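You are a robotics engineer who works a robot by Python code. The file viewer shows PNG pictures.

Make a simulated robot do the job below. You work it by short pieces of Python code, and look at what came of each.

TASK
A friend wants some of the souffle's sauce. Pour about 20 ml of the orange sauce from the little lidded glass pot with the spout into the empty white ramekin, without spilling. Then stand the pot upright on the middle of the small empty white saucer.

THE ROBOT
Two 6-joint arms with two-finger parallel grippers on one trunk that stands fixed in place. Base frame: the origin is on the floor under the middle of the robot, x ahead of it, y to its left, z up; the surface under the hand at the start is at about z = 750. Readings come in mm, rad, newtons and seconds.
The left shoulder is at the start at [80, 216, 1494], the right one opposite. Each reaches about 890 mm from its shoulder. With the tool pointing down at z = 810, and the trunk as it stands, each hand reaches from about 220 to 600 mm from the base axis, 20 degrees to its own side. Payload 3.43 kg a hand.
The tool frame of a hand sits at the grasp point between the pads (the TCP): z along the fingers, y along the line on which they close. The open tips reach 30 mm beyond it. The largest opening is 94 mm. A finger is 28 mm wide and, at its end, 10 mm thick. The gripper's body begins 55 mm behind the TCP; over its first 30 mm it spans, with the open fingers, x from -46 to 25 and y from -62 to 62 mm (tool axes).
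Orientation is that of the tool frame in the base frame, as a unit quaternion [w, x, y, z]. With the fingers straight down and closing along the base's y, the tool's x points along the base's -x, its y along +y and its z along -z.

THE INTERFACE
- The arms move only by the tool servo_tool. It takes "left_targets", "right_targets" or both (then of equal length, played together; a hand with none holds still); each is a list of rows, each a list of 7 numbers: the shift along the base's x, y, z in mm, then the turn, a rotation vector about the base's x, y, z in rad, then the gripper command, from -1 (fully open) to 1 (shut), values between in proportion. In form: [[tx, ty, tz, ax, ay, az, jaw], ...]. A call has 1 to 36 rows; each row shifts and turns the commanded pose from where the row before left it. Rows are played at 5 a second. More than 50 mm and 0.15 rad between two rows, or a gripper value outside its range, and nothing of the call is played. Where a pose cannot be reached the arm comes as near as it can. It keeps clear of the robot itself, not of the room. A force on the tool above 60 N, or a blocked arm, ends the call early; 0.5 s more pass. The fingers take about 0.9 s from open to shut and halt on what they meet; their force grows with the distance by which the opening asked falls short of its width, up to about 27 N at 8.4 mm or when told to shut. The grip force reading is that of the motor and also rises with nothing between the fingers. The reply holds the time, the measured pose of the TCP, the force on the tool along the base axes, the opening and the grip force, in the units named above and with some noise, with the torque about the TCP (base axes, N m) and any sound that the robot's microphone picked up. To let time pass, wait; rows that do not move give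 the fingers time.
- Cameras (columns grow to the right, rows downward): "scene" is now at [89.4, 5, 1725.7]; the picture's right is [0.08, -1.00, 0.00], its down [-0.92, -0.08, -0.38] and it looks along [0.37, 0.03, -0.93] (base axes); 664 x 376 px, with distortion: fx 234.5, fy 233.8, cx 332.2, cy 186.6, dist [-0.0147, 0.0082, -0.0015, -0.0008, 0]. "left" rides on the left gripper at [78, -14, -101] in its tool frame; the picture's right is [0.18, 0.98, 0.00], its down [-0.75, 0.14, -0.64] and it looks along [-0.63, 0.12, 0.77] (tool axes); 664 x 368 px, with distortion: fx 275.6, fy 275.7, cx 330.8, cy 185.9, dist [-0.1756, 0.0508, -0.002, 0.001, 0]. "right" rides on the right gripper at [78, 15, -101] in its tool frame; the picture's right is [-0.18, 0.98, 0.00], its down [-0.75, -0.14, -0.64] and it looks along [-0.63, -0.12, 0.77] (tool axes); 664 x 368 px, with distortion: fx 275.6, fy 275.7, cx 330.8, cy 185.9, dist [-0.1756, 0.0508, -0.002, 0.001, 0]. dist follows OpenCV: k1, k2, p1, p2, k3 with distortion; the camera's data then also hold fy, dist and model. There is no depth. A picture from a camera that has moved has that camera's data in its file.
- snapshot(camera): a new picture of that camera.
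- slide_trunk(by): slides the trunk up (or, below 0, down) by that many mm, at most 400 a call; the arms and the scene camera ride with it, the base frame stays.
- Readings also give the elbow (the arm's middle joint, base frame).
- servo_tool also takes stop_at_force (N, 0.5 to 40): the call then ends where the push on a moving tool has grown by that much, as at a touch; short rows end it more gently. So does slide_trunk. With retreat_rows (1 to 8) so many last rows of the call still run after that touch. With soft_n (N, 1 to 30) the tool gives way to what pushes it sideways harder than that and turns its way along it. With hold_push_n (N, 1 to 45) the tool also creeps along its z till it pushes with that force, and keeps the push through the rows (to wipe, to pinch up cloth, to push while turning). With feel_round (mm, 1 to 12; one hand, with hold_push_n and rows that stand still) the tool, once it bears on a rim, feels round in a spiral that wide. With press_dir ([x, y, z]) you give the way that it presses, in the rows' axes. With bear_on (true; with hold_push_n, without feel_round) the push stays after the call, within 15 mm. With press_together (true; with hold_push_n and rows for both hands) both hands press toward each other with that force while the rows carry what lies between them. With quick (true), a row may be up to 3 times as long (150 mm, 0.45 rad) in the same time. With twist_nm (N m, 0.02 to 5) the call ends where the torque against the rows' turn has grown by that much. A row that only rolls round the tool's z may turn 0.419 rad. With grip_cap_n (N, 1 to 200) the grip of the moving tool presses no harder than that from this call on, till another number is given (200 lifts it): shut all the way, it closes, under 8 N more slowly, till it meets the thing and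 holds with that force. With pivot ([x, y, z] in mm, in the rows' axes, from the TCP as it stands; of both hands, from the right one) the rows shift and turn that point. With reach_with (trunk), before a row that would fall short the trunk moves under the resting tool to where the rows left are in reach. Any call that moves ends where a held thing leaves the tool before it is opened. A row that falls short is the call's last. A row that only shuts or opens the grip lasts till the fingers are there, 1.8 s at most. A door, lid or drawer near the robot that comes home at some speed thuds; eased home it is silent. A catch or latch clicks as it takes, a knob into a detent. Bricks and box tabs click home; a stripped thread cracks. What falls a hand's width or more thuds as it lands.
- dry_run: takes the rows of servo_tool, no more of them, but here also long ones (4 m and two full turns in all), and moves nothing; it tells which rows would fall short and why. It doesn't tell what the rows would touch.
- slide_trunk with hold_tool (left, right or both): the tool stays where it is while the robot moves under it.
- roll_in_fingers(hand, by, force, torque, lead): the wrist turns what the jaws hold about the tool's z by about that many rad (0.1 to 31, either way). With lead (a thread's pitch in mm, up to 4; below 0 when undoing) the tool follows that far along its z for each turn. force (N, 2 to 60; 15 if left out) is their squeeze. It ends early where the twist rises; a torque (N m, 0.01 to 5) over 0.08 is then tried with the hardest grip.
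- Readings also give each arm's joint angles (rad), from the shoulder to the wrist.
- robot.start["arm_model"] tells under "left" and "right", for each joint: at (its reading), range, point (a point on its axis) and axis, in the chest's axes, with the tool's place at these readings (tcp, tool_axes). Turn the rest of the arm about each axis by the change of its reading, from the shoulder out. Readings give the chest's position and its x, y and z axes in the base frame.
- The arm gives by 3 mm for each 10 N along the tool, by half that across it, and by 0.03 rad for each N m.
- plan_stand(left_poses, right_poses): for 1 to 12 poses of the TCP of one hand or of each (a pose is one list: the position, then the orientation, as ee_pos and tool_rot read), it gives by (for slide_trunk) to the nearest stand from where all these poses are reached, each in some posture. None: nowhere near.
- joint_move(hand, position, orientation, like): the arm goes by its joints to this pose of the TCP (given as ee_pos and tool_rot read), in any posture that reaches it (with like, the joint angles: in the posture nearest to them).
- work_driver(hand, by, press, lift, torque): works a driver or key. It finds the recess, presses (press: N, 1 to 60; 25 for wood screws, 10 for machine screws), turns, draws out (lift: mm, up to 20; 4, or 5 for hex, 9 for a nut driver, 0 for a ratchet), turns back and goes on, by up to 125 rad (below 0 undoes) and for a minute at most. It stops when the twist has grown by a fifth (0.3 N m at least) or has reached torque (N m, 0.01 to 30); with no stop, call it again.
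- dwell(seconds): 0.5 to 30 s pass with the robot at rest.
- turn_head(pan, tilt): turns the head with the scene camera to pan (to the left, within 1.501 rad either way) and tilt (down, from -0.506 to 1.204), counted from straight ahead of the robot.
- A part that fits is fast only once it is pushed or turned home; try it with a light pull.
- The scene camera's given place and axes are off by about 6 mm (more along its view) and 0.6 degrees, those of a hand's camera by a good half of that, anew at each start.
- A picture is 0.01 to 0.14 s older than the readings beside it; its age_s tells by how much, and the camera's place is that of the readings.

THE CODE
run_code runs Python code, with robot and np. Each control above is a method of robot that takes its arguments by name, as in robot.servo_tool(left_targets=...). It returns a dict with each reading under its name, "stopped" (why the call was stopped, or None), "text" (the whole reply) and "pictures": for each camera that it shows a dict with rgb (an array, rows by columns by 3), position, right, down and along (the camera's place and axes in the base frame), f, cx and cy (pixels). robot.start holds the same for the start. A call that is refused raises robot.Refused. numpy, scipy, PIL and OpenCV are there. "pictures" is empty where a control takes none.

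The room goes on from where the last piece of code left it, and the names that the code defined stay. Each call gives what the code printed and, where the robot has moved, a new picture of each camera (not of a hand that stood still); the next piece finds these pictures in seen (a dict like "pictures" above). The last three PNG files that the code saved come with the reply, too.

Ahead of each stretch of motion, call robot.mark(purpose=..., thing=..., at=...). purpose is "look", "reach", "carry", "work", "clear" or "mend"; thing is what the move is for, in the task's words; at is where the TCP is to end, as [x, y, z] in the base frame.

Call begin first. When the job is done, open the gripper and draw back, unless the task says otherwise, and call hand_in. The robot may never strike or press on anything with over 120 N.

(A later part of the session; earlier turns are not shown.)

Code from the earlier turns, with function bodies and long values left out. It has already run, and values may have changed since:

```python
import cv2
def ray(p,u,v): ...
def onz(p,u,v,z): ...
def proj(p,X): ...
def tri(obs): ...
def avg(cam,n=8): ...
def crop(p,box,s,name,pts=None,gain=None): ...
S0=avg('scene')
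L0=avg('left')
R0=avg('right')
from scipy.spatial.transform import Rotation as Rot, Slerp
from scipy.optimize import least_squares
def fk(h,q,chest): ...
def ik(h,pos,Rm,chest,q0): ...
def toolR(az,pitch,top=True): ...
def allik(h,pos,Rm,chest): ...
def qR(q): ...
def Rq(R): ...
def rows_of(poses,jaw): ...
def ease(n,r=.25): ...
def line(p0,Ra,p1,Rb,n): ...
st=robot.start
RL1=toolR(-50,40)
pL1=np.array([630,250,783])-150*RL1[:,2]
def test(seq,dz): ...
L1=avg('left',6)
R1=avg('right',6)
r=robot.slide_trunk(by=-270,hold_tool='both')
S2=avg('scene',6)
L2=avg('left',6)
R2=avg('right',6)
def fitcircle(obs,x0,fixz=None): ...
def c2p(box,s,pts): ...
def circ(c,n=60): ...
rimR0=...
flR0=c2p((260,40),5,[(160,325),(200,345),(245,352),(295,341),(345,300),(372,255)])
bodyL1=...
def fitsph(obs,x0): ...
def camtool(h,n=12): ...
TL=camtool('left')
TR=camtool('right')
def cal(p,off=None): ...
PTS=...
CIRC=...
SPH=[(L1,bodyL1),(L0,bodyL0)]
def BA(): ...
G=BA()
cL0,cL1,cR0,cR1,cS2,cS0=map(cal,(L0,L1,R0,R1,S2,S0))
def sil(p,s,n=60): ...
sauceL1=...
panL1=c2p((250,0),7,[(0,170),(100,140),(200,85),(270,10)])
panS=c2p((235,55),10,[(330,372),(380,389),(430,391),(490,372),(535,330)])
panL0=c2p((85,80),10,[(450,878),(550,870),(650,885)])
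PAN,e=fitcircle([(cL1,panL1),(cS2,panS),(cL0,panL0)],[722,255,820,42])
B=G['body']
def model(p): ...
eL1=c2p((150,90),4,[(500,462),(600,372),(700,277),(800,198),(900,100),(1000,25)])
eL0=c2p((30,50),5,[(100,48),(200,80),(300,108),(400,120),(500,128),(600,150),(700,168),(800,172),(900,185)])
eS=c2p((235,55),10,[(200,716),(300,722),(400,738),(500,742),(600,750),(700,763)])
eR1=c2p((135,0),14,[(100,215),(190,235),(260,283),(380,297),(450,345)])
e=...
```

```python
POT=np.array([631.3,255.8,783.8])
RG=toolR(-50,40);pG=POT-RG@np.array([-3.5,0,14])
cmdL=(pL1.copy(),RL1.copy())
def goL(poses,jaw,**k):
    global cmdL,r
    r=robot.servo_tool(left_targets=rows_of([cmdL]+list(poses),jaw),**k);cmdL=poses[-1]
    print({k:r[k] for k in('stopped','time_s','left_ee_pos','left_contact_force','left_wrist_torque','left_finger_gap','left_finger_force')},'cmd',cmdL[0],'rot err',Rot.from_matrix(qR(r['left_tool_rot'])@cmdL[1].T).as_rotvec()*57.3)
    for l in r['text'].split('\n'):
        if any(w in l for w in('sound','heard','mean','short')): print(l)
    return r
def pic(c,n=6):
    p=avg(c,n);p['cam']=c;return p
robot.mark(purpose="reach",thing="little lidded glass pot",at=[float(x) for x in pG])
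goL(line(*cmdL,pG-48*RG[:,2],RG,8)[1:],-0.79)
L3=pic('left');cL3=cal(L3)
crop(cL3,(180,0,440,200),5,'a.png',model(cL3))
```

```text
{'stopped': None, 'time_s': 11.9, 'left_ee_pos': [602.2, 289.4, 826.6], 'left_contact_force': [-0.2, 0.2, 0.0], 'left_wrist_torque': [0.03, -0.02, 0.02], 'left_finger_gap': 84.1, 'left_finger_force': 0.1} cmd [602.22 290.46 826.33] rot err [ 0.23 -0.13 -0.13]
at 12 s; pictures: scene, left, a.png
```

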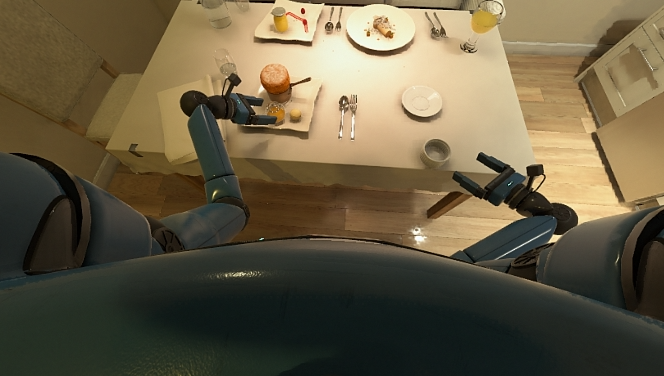

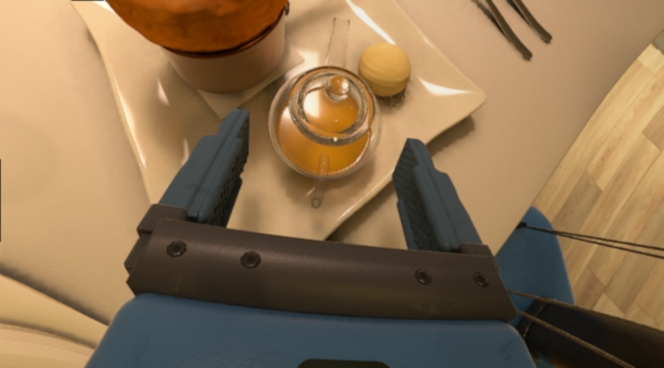

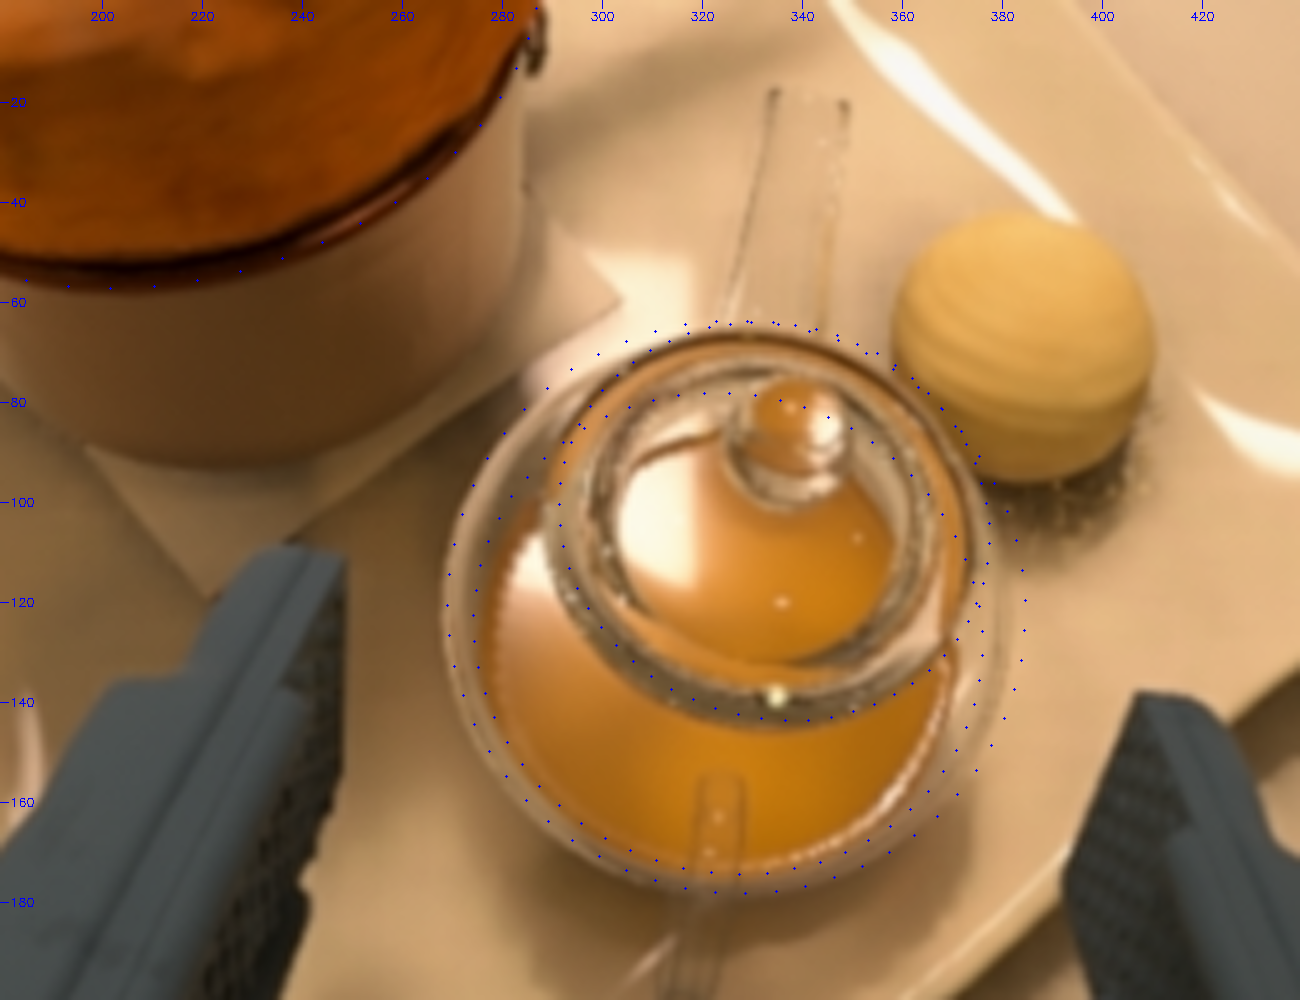

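```python
bodyL3=c2p((180,0),5,[(442,600),(462,490),(520,408),(590,360),(455,710),(520,815),(620,880),(730,898),(850,872),(945,795),(998,690),(1005,590)])
lidL3=c2p((180,0),5,[(545,520),(575,420),(660,350),(755,332),(860,360),(940,435),(972,540),(940,640),(860,705),(765,728),(660,700),(575,620)])
sauceL3=c2p((180,0),5,[(481,650),(500,560),(500,740),(570,830),(660,872),(740,878),(850,835),(925,755),(955,670)])
SPH.append((L3,bodyL3));CIRC['lid'][0].append((L3,lidL3))
PTS['ball'].append((L3,*c2p((180,0),5,[(1024,346)])[0]));PTS['knob'].append((L3,*c2p((180,0),5,[(795,428)])[0]))
PTS['spout']=[(L3,*c2p((180,0),5,[(810,95)])[0]),(L0,106.2,149.8),(R0,635.2,149.3)]
G=BA();cL3=cal(L3);cL1=cal(L1)
print(fitsph([(cL1,bodyL1),(cL3,bodyL3)],G['body']),fitcircle([(cL1,sauceL1),(cL3,sauceL3)],[631,256,775,33]))
baseL3=c2p((180,0),5,[(100,445),(170,465),(260,466),(370,435),(460,370)]);baseL1=c2p((200,0),6,[(150,332),(220,350),(290,354),(380,340),(470,300)])
print('pan base',fitcircle([(cL3,baseL3),(cL1,baseL1)],[735,262,760,44]),fitcircle([(cL3,baseL3),(cL1,baseL1)],[735,262,760,44],761))
print(cL3['position'],L3['position'],cmdL[0]+cmdL[1]@TL['position'])
```

```text
{'left': array([ 0.93, -1.62,  0.43, -6.17,  7.36, -3.05]), 'right': array([-1.16,  0.3 ,  6.  , -4.97,  7.26,  0.23]), 'scene': array([-0.11,  0.66,  1.33, -0.56, -5.55,  3.68])} [ 13.67  29.56  24.43 -62.91  21.17  38.58] rms 0.5689087681662964
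spoon [556.11  20.91 750.3 ] [0.84 0.96 1.02]
fork [552.82 -23.34 749.65] [0.85 0.96 1.04]
panh [744.06 135.75 837.1 ] [1.27 1.04 1.18]
knob [630.96 256.98 831.56] [1.09 1.61 2.65]
hroot [611.46 279.12 803.7 ] [1.76 2.25 4.41]
ball [636.84 188.34 772.97] [0.58 0.73 0.97]
spout [674.38 206.23 802.65] [0.69 0.73 0.94]
rim [ 510.18 -298.61  795.66   42.41] [0.81 0.54 0.95 0.35]
lid [630.51 257.36 812.98  23.58] [0.98 1.28 2.07 0.36]
sau [ 733.7  -273.11  757.84   32.53] [2.09 0.74 1.42 0.41]
body [631.58 257.09 783.99  36.74  30.71] [1.19 1.57 2.96 0.84 3.77]
[ 0.51  0.07  0.15 -0.2  -0.95  1.24 -0.05 -0.72 -0.06 -0.17  0.04  0.23 -0.1   0.45 -0.03 -0.64  0.32  0.85  0.23 -0.15 -0.16 -1.27 -0.23 -0.01
  0.08 -0.25 -0.02  0.15 -0.21  0.36  0.51  0.19  0.19  1.24 -0.03 -0.03 -0.26  1.35 -0.56 -0.91  0.05 -0.5   0.45  0.63  0.18  0.49 -0.27  1.11
 -0.1  -0.18 -0.1   1.53  0.4  -0.18  0.02 -1.93  0.64 -0.21 -1.98  0.69  0.42  0.32  1.52 -0.44 -0.54  0.02 -0.65 -0.49 -0.81  0.04  1.4   0.5
 -0.61  0.74 -0.21  0.2  -0.15  0.28  1.5 ]
(array([631.3, 257.2, 784.2,  36.6,  30.2]), np.float64(0.83)) (array([631.1, 256.6, 774.1,  32.6]), np.float64(0.91))
pan base (array([734.4, 260.2, 763.8,  45.3]), np.float64(0.5)) (array([736.6, 259.1, 761. ,  46. ]), np.float64(0.53))
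[596.07 319.17 948.77] [595.5 321.  948.8] [595.84 319.7  950.55]
at 12 s; pictures: none, as the robot has not moved
```

```python
POT=np.array([631.2,256.8,784.]);pG=POT-RG@np.array([-3.2,0,14])
robot.mark(purpose="reach",thing="little lidded glass pot",at=[float(x) for x in pG])
goL(line(*cmdL,pG,RG,10)[1:],-0.79,stop_at_force=4)
if not r['stopped']:
    L4=pic('left')
    goL([cmdL]*5,[-0.6,-0.4,1,1,1],grip_cap_n=16)
    L5=pic('left');print(r['text'])
    B=G['body']
    crop(L4,(200,20,460,260),4,'a.png',model(cal(L4)));crop(L5,(200,20,460,260),4,'b.png',model(cal(L5)))
```

```text
{'stopped': None, 'time_s': 14.5, 'left_ee_pos': [624.9, 263.9, 795.7], 'left_contact_force': [1.0, 0.3, 0.5], 'left_wrist_torque': [-0.03, 0.0, 0.01], 'left_finger_gap': 84.1, 'left_finger_force': 0.1} cmd [625.63 263.44 795.45] rot err [ 0.33 -0.17 -0.09]
{'stopped': None, 'time_s': 16.3, 'left_ee_pos': [625.1, 263.9, 795.1], 'left_contact_force': [0.4, -0.7, -1.0], 'left_wrist_torque': [-0.01, 0.01, -0.02], 'left_finger_gap': 72.7, 'left_finger_force': 15.9} cmd [625.63 263.44 795.45] rot err [ 0.23 -0.13 -0.13]
left_mean force: [0.05, 0.01, 0.01]
right_mean force: [-0.01, -0.14, 0.21]
time_s: 16.3
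left_ee_pos: [625.1, 263.9, 795.1]
left_tool_rot: [0.177, 0.821, -0.385, 0.383]
left_contact_force: [0.4, -0.7, -1.0]
left_mean force: [0.05, 0.01, 0.01]
left_wrist_torque: [-0.01, 0.01, -0.02]
left_finger_gap: 72.7
left_finger_force: 15.9
left_joint angles: [0.361, 0.342, 0.0, 1.442, 0.813, -1.459, 1.948]
left_elbow: [227.1, 274.1, 899.6]
right_ee_pos: [410.3, -373.6, 854.9]
right_tool_rot: [-0.203, 0.76, 0.279, 0.551]
right_contact_force: [0.9, 0.1, -0.4]
right_mean force: [-0.01, -0.14, 0.21]
right_wrist_torque: [0.01, 0.02, 0.02]
right_finger_gap: 94.1
right_finger_force: 0.2
right_joint angles: [1.002, -0.038, 0.0, 1.904, 1.3, -1.785, 1.815]
right_elbow: [91.1, -234.5, 861.1]
left joints allow a turn about the tool's z of: [4.887, -1.047]
trunk travel left (down, up): [-556.0, 284.0]
chest position: [-0.4, 0.4, 1224.2]
chest axes: [[1.0, 0.0, -0.0002], [0.0, 1.0, 0.0], [0.0002, 0.0, 1.0]]
head pan, tilt: [0.082, 1.185]
at 16 s; pictures: scene, left, a.png, b.png
```

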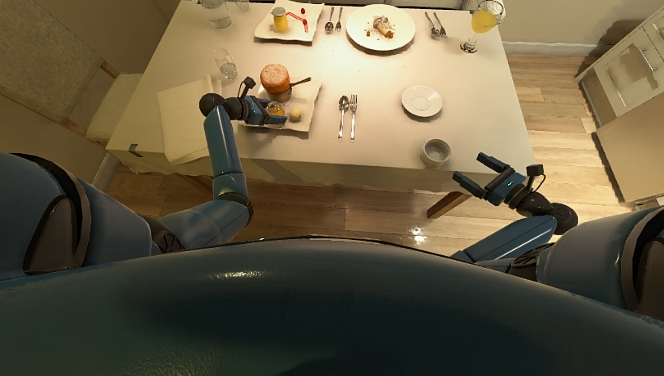

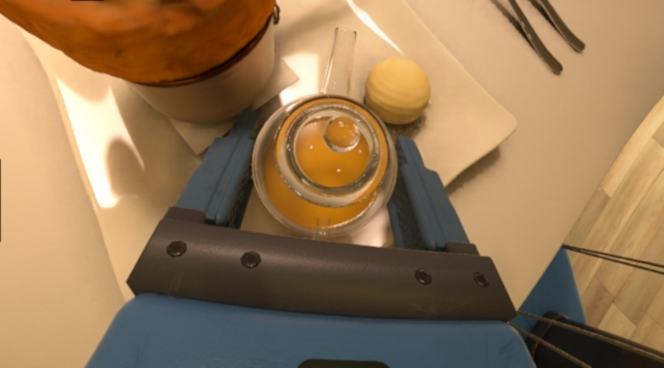

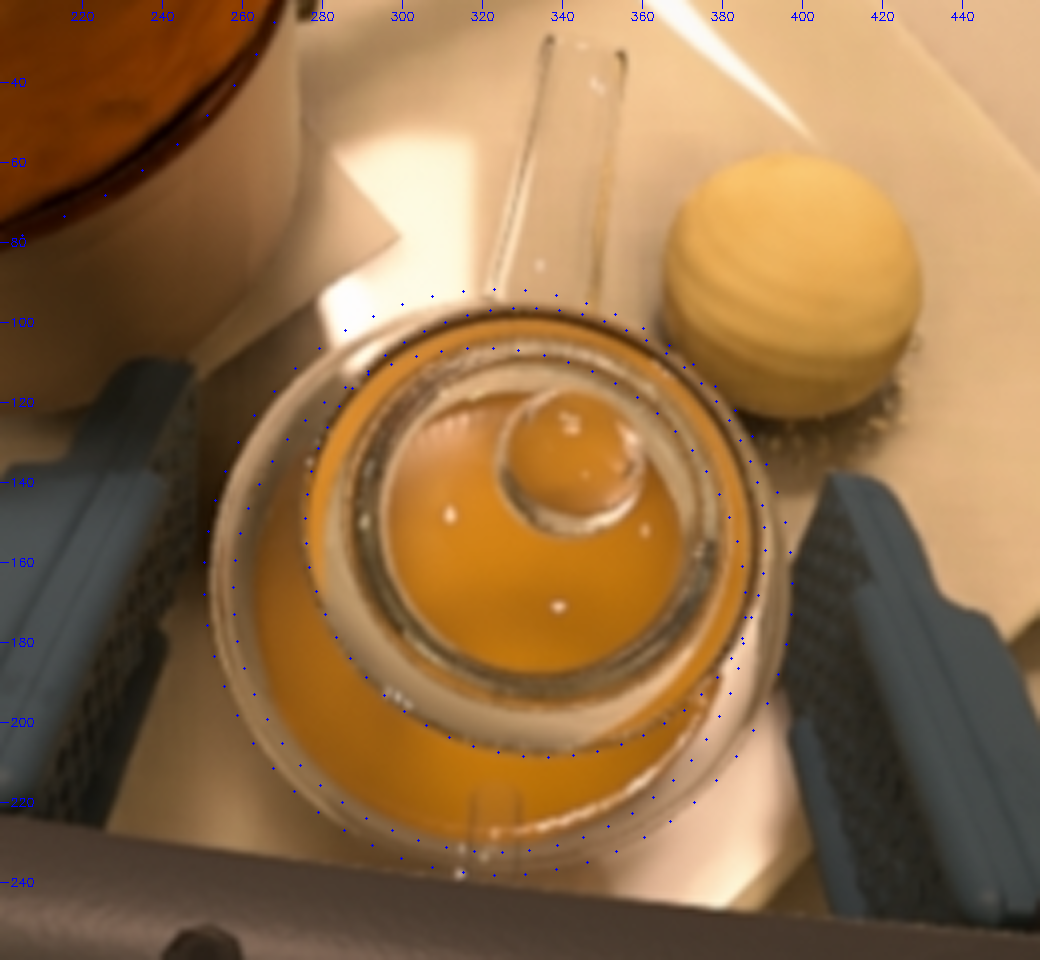

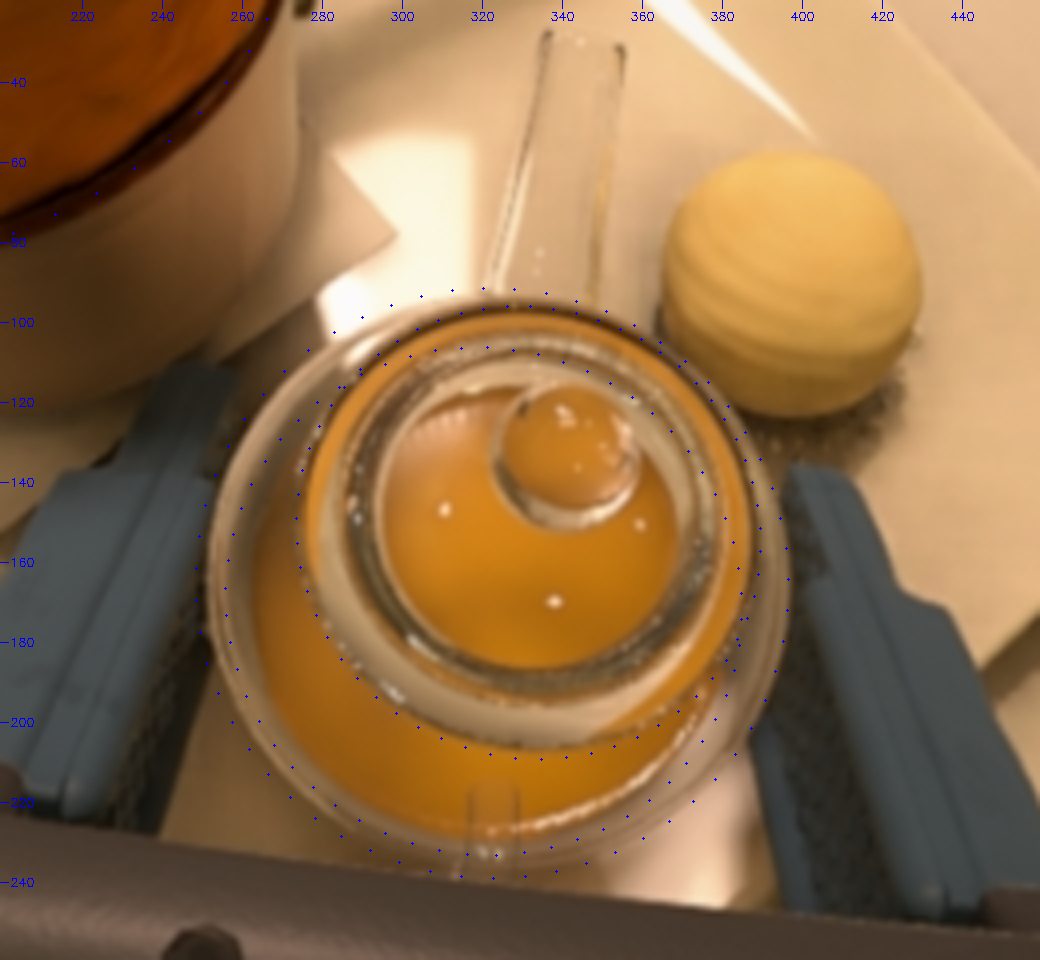

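```python
from scipy.special import comb
CT=RG.T@(POT-pG);LIPt=RG.T@(G['spout']-pG);print(CT,LIPt)
RAM=G['rim'];AZ=-70;dv=np.array([np.cos(np.radians(AZ)),np.sin(np.radians(AZ)),0])
Cp=np.array([RAM[0],RAM[1],836])-79*dv
def potpose(c,az,tilt):
    R=toolR(az,40+tilt);return (np.array(c,float)-R@CT,R)
def bez(P,n,r=.25):
    P=np.array(P,float);m=len(P)-1;t=np.linspace(0,1,500)[:,None]
    X=sum(comb(m,i)*t**i*(1-t)**(m-i)*P[i] for i in range(m+1))
    s=np.r_[0,np.cumsum(np.linalg.norm(np.diff(X,axis=0),axis=1))];e=ease(n,r)
    return np.stack([np.interp(e*s[-1],s,X[:,k]) for k in range(3)],1),e
X,e=bez([POT,POT+[-8,0,45],POT+[-55,10,85],[540,200,865],[495,-60,845],Cp],30,.3)
poses=[potpose(c,-50+(AZ+50)*max(0,(s-.15)/.85),0) for c,s in zip(X,e)][1:]
print(X[:12])
d=robot.dry_run(left_targets=rows_of([cmdL]+poses,1))['text'];print(d)
if 'every row' in d:
    robot.mark(purpose="carry",thing="little lidded glass pot",at=[float(x) for x in poses[-1][0]])
    goL(poses+[poses[-1]]*5,1)
    L6=pic('left');R6=pic('right');S6=pic('scene')
    crop(R6,(170,0,410,170),5,'a.png')
```

```text
[-3.2 -0.  14. ] [53.84 -0.57 52.95]
[[631.2  256.8  784.  ]
 [630.93 256.8  785.45]
 [629.92 256.85 789.76]
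 [627.67 256.97 796.79]
 [623.46 256.9  806.22]
 [616.54 255.72 817.48]
 [606.45 251.34 829.35]
 [594.04 241.18 839.73]
 [581.3  224.72 847.1 ]
 [569.34 203.16 851.63]
 [558.83 178.87 853.99]
 [549.87 153.88 854.93]]
every row is in reach
{'stopped': None, 'time_s': 23.4, 'left_ee_pos': [480.4, -217.5, 847.0], 'left_contact_force': [-0.4, 0.1, -0.9], 'left_wrist_torque': [0.02, 0.0, 0.03], 'left_finger_gap': 72.7, 'left_finger_force': 15.6} cmd [ 480.19 -216.23  847.45] rot err [ 0.14  0.03 -0.14]
left_mean force: [0.06, 0.07, -1.19]
right_mean force: [0.17, 0.1, -0.4]
at 23 s; pictures: scene, left, a.png
```

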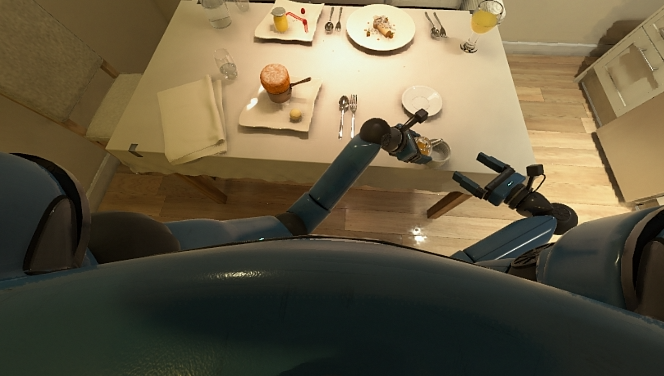

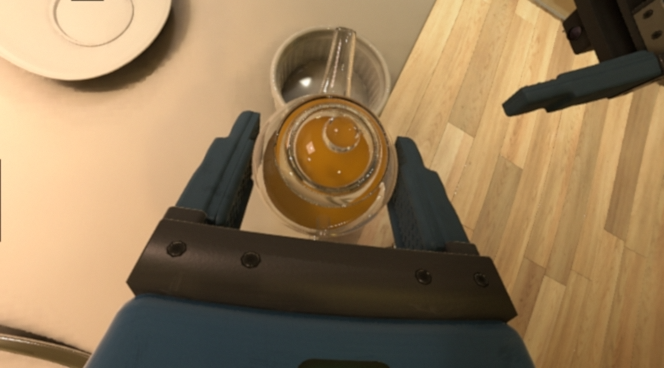

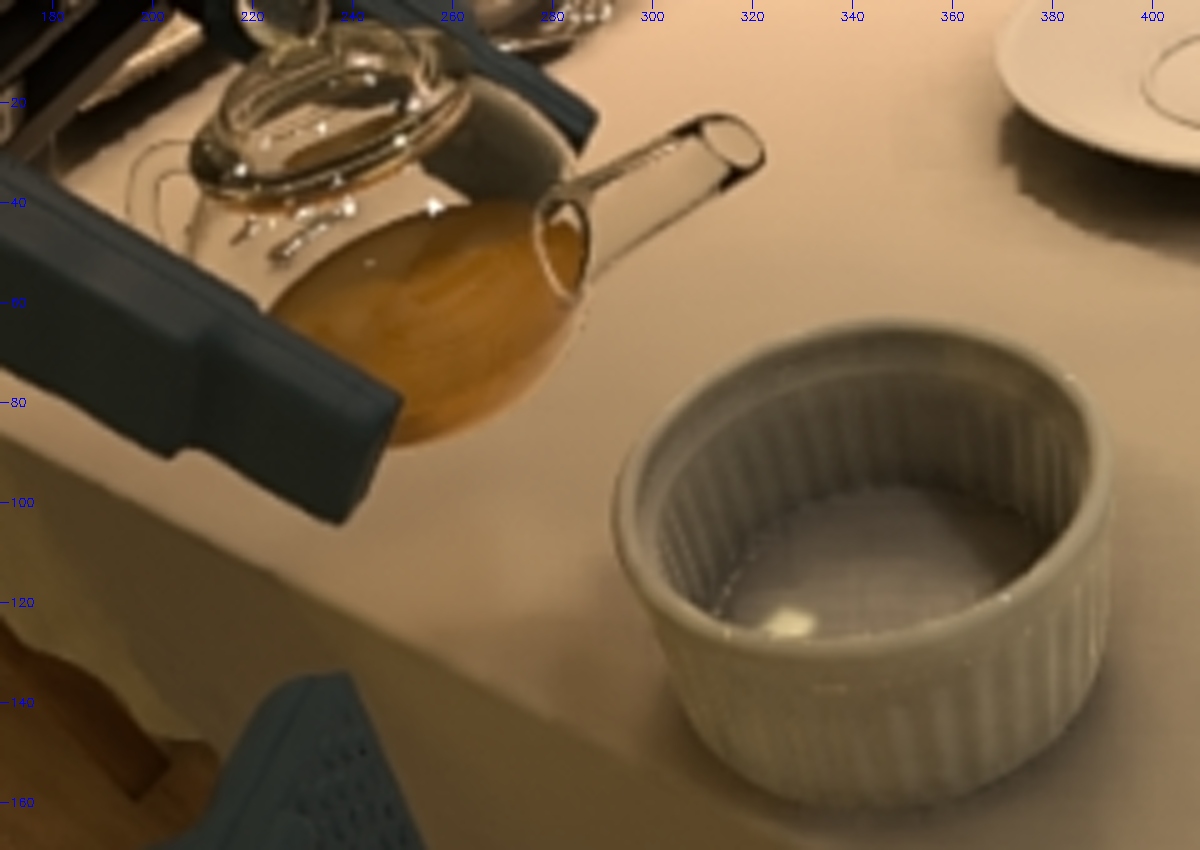

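```python
R6=pic('right',20);L6=pic('left',12)
def bright(p,g=.6):
    q=dict(p);q['rgb']=(255*(p['rgb']/255.)**g).astype(np.uint8);return q
crop(L6,(260,15,400,125),8,'a.png',gain=.7)
crop(bright(R6),(285,55,400,170),9,'b.png',gain=1.5)
crop(bright(R6),(190,0,330,110),8,'c.png',gain=1)
print([p['position'] for p in(R1,R2,R6)],[p['along'].round(4).tolist() for p in(R1,R2,R6)])
```

```text
[array([ 364.9, -431.6,  960.4]), array([ 363.7, -431. ,  961. ]), array([ 364.7, -432.5,  959.2])] [[0.3292, 0.4349, -0.8382], [0.3291, 0.4334, -0.839], [0.3277, 0.4344, -0.839]]
at 23 s; pictures: a.png, b.png, c.png
```

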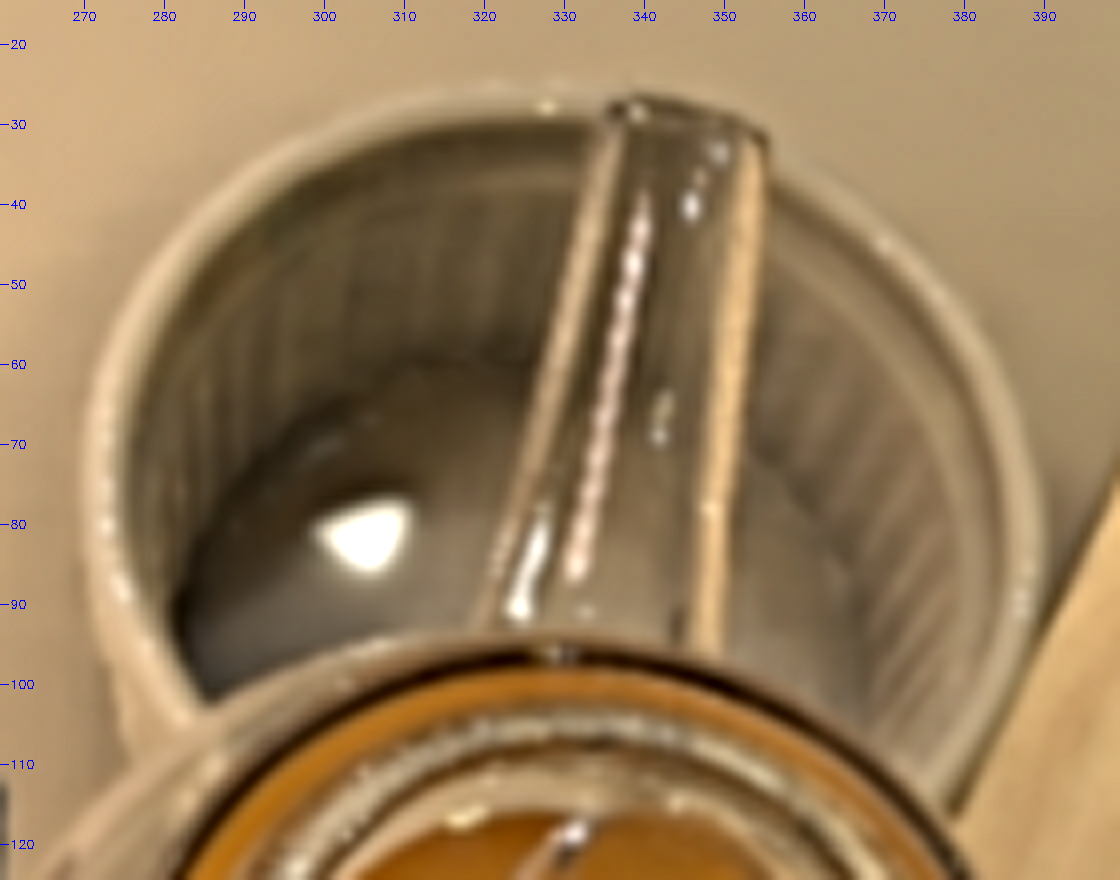

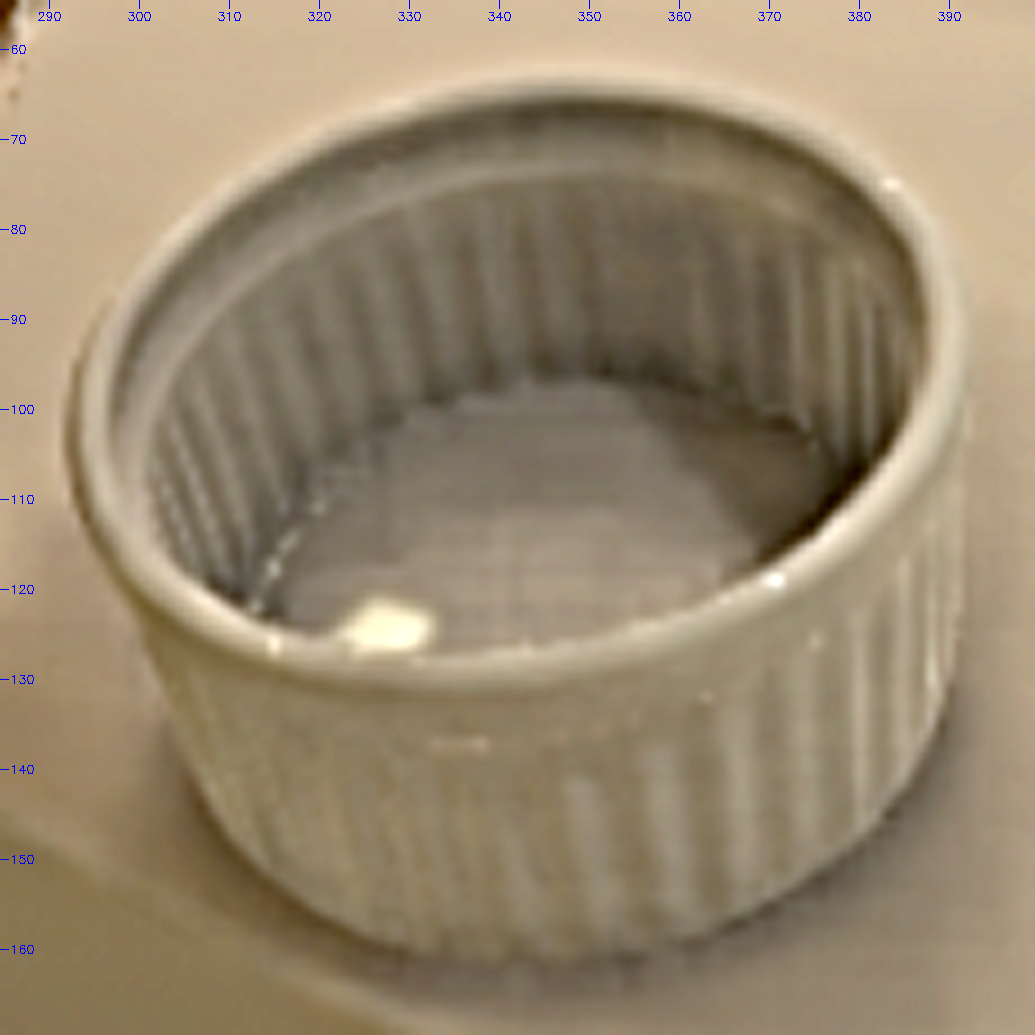

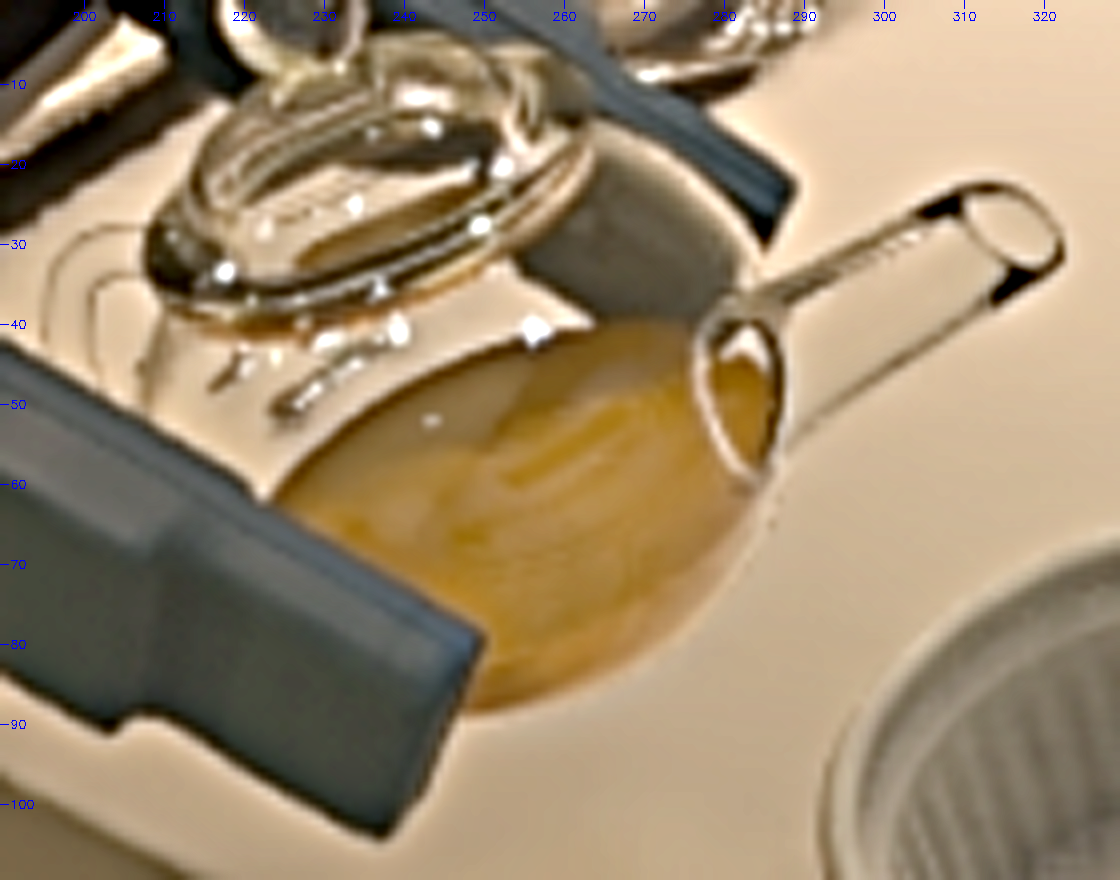

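```python
RM={k:np.mean([p[k] for p in(R1,R2,R6)],0) for k in('position','right','down','along')}
R6.update(RM);cR6=cal(R6);cL6=cal(L6);cR0=cal(R0)
rimR6=c2p((285,55),9,[(92,430),(125,305),(230,195),(400,108),(560,80),(720,103),(860,178),(935,280),(935,395),(850,520),(700,615),(520,662),(350,662),(200,615),(120,530)])
rimL6=c2p((260,15),8,[(105,520),(112,380),(185,245),(320,145),(480,105),(800,195),(930,300),(1005,440),(1022,590),(975,730),(150,660)])
RAM,e=fitcircle([(cR6,rimR6),(cL6,rimL6),(cR0,rimR0)],G['rim']);print('rim',RAM,e)
cR_=fitcircle([(cR6,rimR6)],RAM,RAM[2]);cL_=fitcircle([(cL6,rimL6)],RAM,RAM[2]);c0_=fitcircle([(cR0,rimR0)],RAM,RAM[2]);print(cR_,cL_,c0_)
flR6=c2p((285,55),9,[(245,585),(268,520),(305,470),(365,428),(450,392),(540,375),(620,375),(700,392),(780,425),(830,465)])
flL6=c2p((260,15),8,[(178,610),(210,520),(270,440),(350,388),(440,360),(510,355),(760,445),(810,500),(850,570),(868,640)])
def conc(p,pts,c,x0=(758,35),fixr=None):
    f=lambda x:[np.linalg.norm(onz(p,u,v,x[0])[:2]-c[:2])-(x[1] if fixr is None else fixr) for u,v in pts]
    s=least_squares(f,x0);return s.x,np.std(s.fun).round(2)
print('floor',conc(cR6,flR6,cR_[0]),conc(cL6,flL6,cL_[0]),conc(cR0,flR0,c0_[0]))
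print('base',conc(cR6,c2p((285,55),9,[(215,820),(290,895),(400,945),(520,963),(650,952),(780,895),(890,790)]),cR_[0]))
print('lip centre',tri([(cR6,*c2p((190,0),8,[(1013,228)])[0]),(cL6,*c2p((260,15),8,[(690,122)])[0])]),cmdL[0]+cmdL[1]@LIPt)
print('spout root',onz(cR6,*c2p((190,0),8,[(740,392)])[0],838))
sauceR6=c2p((190,0),8,[(272,497),(320,440),(400,385),(480,348),(580,325),(660,320)])
for rr in(32,32.6,33.2):print('sauce',conc(cR6,sauceR6,Cp,(826,32.6),rr))
print(conc(cR6,sauceR6,Cp,(826,32.6)))
Bp=np.r_[Cp,36.6,30.3]
crop(bright(cR6),(190,0,400,170),6,'a.png',np.vstack([proj(cR6,sil(cR6,Bp)),proj(cR6,circ([*Cp[:2],826,32.6])),proj(cR6,circ([*Cp[:2],865,23.6])),proj(cR6,circ(cR_[0]))]))
```

```text
rim [ 510.7 -297.1  793.8   42.5] 1.16
(array([ 510.4, -296.5,  793.8,   42.7]), np.float64(0.52)) (array([ 510.4, -295.7,  793.8,   42. ]), np.float64(0.44)) (array([ 511. , -299. ,  793.8,   42.9]), np.float64(0.42))
floor (array([760.16,  34.84]), np.float64(0.78)) (array([761.79,  36.17]), np.float64(0.63)) (array([762.44,  35.31]), np.float64(0.66))
base (array([749.04,  42.95]), np.float64(0.37))
lip centre (array([ 507.8, -286.4,  854.6]), [0.4, 0.4]) [ 506.44 -286.67  854.65]
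spout root [ 495.91 -255.05  838.  ]
sauce (array([828.33,  32.6 ]), np.float64(0.49))
sauce (array([828. ,  32.6]), np.float64(0.54))
sauce (array([827.67,  32.6 ]), np.float64(0.6))
(array([829.09,  30.63]), np.float64(0.43))
at 23 s; pictures: a.png
```

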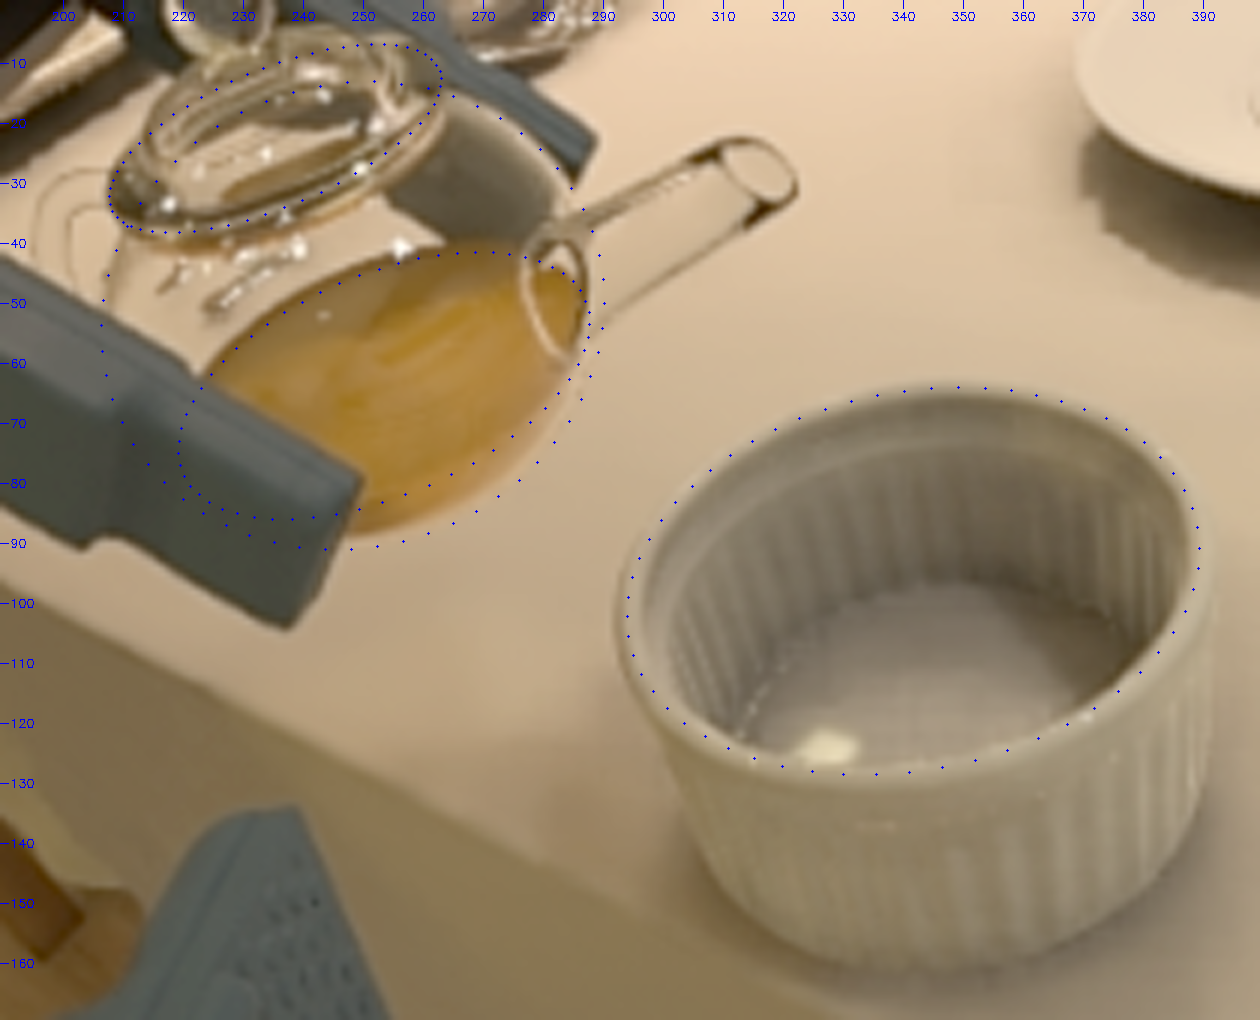

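```python
Cq=Cp.copy();Cq[2]=829
tgt=potpose(Cq,AZ,19)
robot.mark(purpose="work",thing="pour the orange sauce into the ramekin",at=[float(x) for x in tgt[0]])
poses=[potpose(Cp+(Cq-Cp)*s,AZ,19*s) for s in ease(14,.4)][1:]
goL(poses+[poses[-1]]*2,1)
LOG=[]
def look(tilt,n=6):
    a=pic('right',n);a.update(RM);b=pic('left',3);LOG.append((tilt,r['time_s'],a,b))
    crop(bright(a),(190,0,400,170),6,'a.png');return a,b
a,b=look(19)
```

```text
{'stopped': None, 'time_s': 26.7, 'left_ee_pos': [482.8, -220.9, 841.9], 'left_contact_force': [-0.3, 0.3, -1.7], 'left_wrist_torque': [0.03, -0.01, 0.0], 'left_finger_gap': 72.7, 'left_finger_force': 16.2} cmd [ 481.63 -220.17  842.65] rot err [-0.01  0.11 -0.08]
left_mean force: [-0.11, -0.26, -1.1]
right_mean force: [-0.18, 0.37, -0.28]
at 27 s; pictures: scene, left, a.png
```

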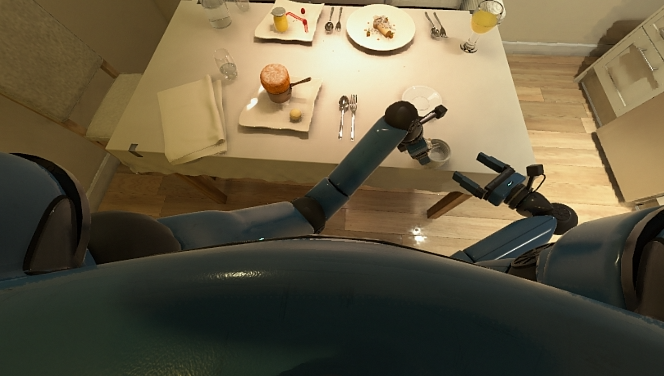

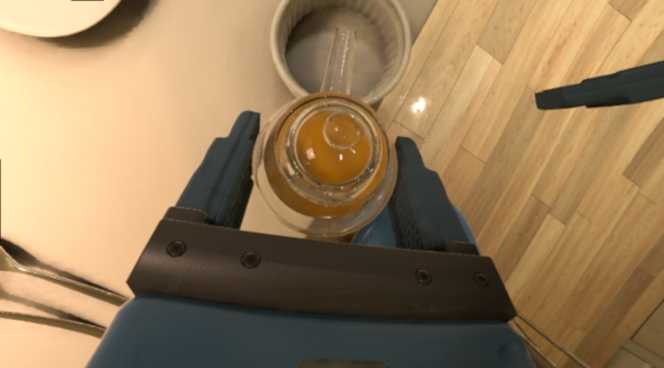

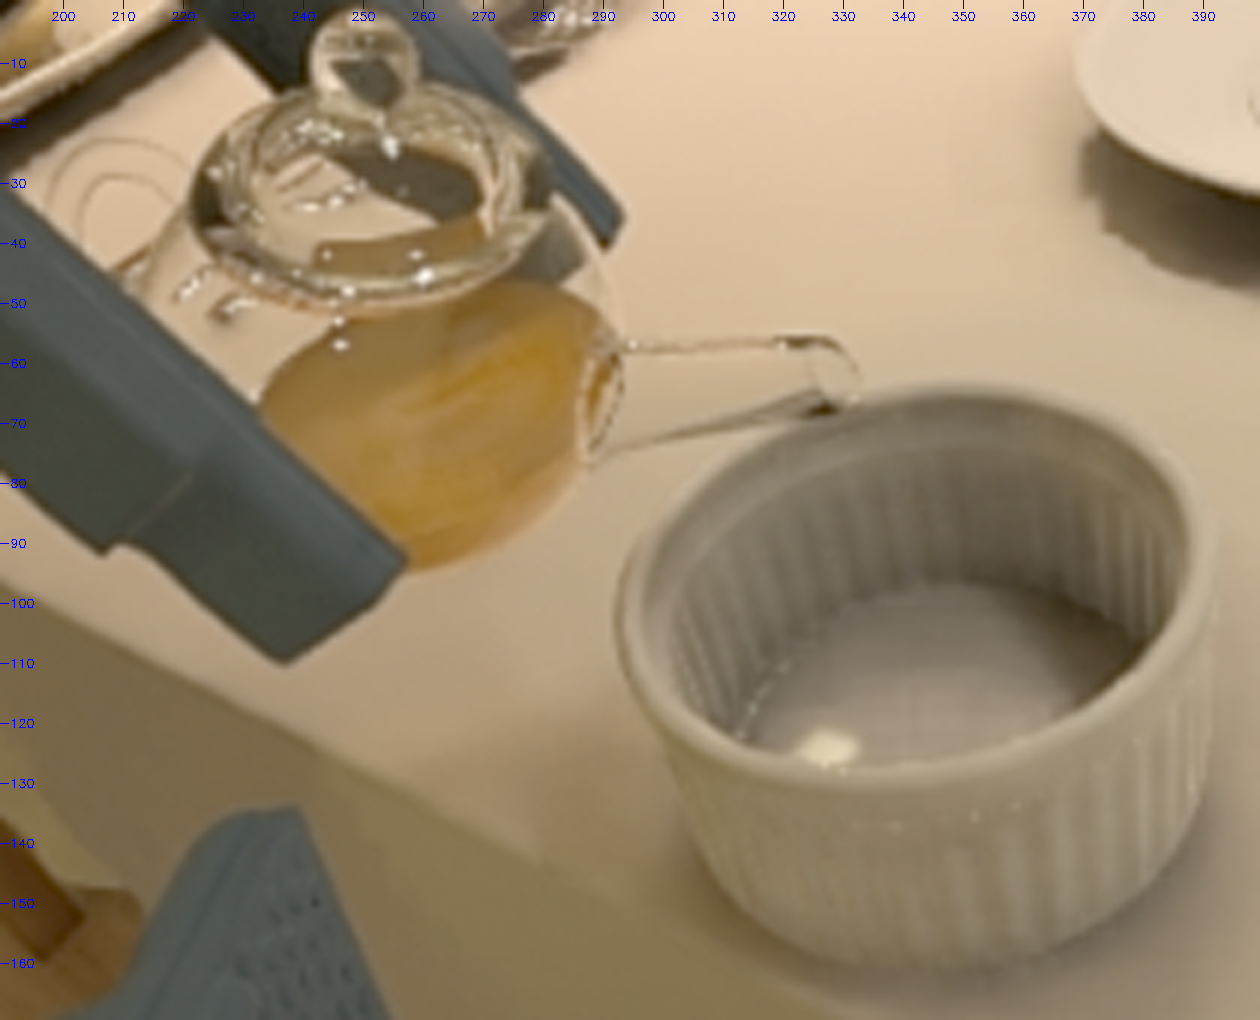

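```python
def orange(p,box=(300,55,390,128)):
    a=cv2.GaussianBlur(p['rgb'].astype(np.float32),(0,0),.7)[box[1]:box[3],box[0]:box[2]]
    return int((((a[...,0]-a[...,2])/(a[...,0]+1)>.66)&(a[...,0]>60)).sum())
print(orange(a),orange(seen['right']) if 'right' in seen else None)
tilt=19
while tilt<25:
    goL([potpose(Cq,AZ,tilt+d) for d in(.5,1,1.5)],1);tilt+=1.5
    p=robot.snapshot(camera='right')['pictures']['right'];n=orange(p);print(tilt,n)
    if n>8:break
a,b=look(tilt,2)
```

```text
0 0
{'stopped': None, 'time_s': 27.6, 'left_ee_pos': [483.1, -220.8, 842.4], 'left_contact_force': [-0.5, -0.7, -1.5], 'left_wrist_torque': [0.01, 0.01, 0.01], 'left_finger_gap': 72.7, 'left_finger_force': 15.9} cmd [ 481.75 -220.51  842.76] rot err [-0.07  0.12  0.02]
20.5 0
{'stopped': None, 'time_s': 28.5, 'left_ee_pos': [482.2, -222.8, 842.2], 'left_contact_force': [-0.9, -1.0, -0.5], 'left_wrist_torque': [0.01, 0.01, 0.01], 'left_finger_gap': 72.7, 'left_finger_force': 15.8} cmd [ 481.87 -220.85  842.86] rot err [ 0.2  -0.28 -0.02]
22.0 0
{'stopped': None, 'time_s': 29.3, 'left_ee_pos': [482.3, -222.9, 842.4], 'left_contact_force': [0.4, 0.3, -1.5], 'left_wrist_torque': [0.0, 0.0, -0.03], 'left_finger_gap': 72.7, 'left_finger_force': 16.3} cmd [ 482.   -221.19  842.96] rot err [-0.18 -0.19 -0.06]
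23.5 0
{'stopped': None, 'time_s': 30.3, 'left_ee_pos': [482.0, -221.6, 841.7], 'left_contact_force': [0.4, 0.7, -1.4], 'left_wrist_torque': [0.05, -0.02, 0.01], 'left_finger_gap': 72.7, 'left_finger_force': 15.9} cmd [ 482.12 -221.54  843.04] rot err [ 0.13 -0.04  0.03]
25.0 0
at 30 s; pictures: scene, left, a.png
```

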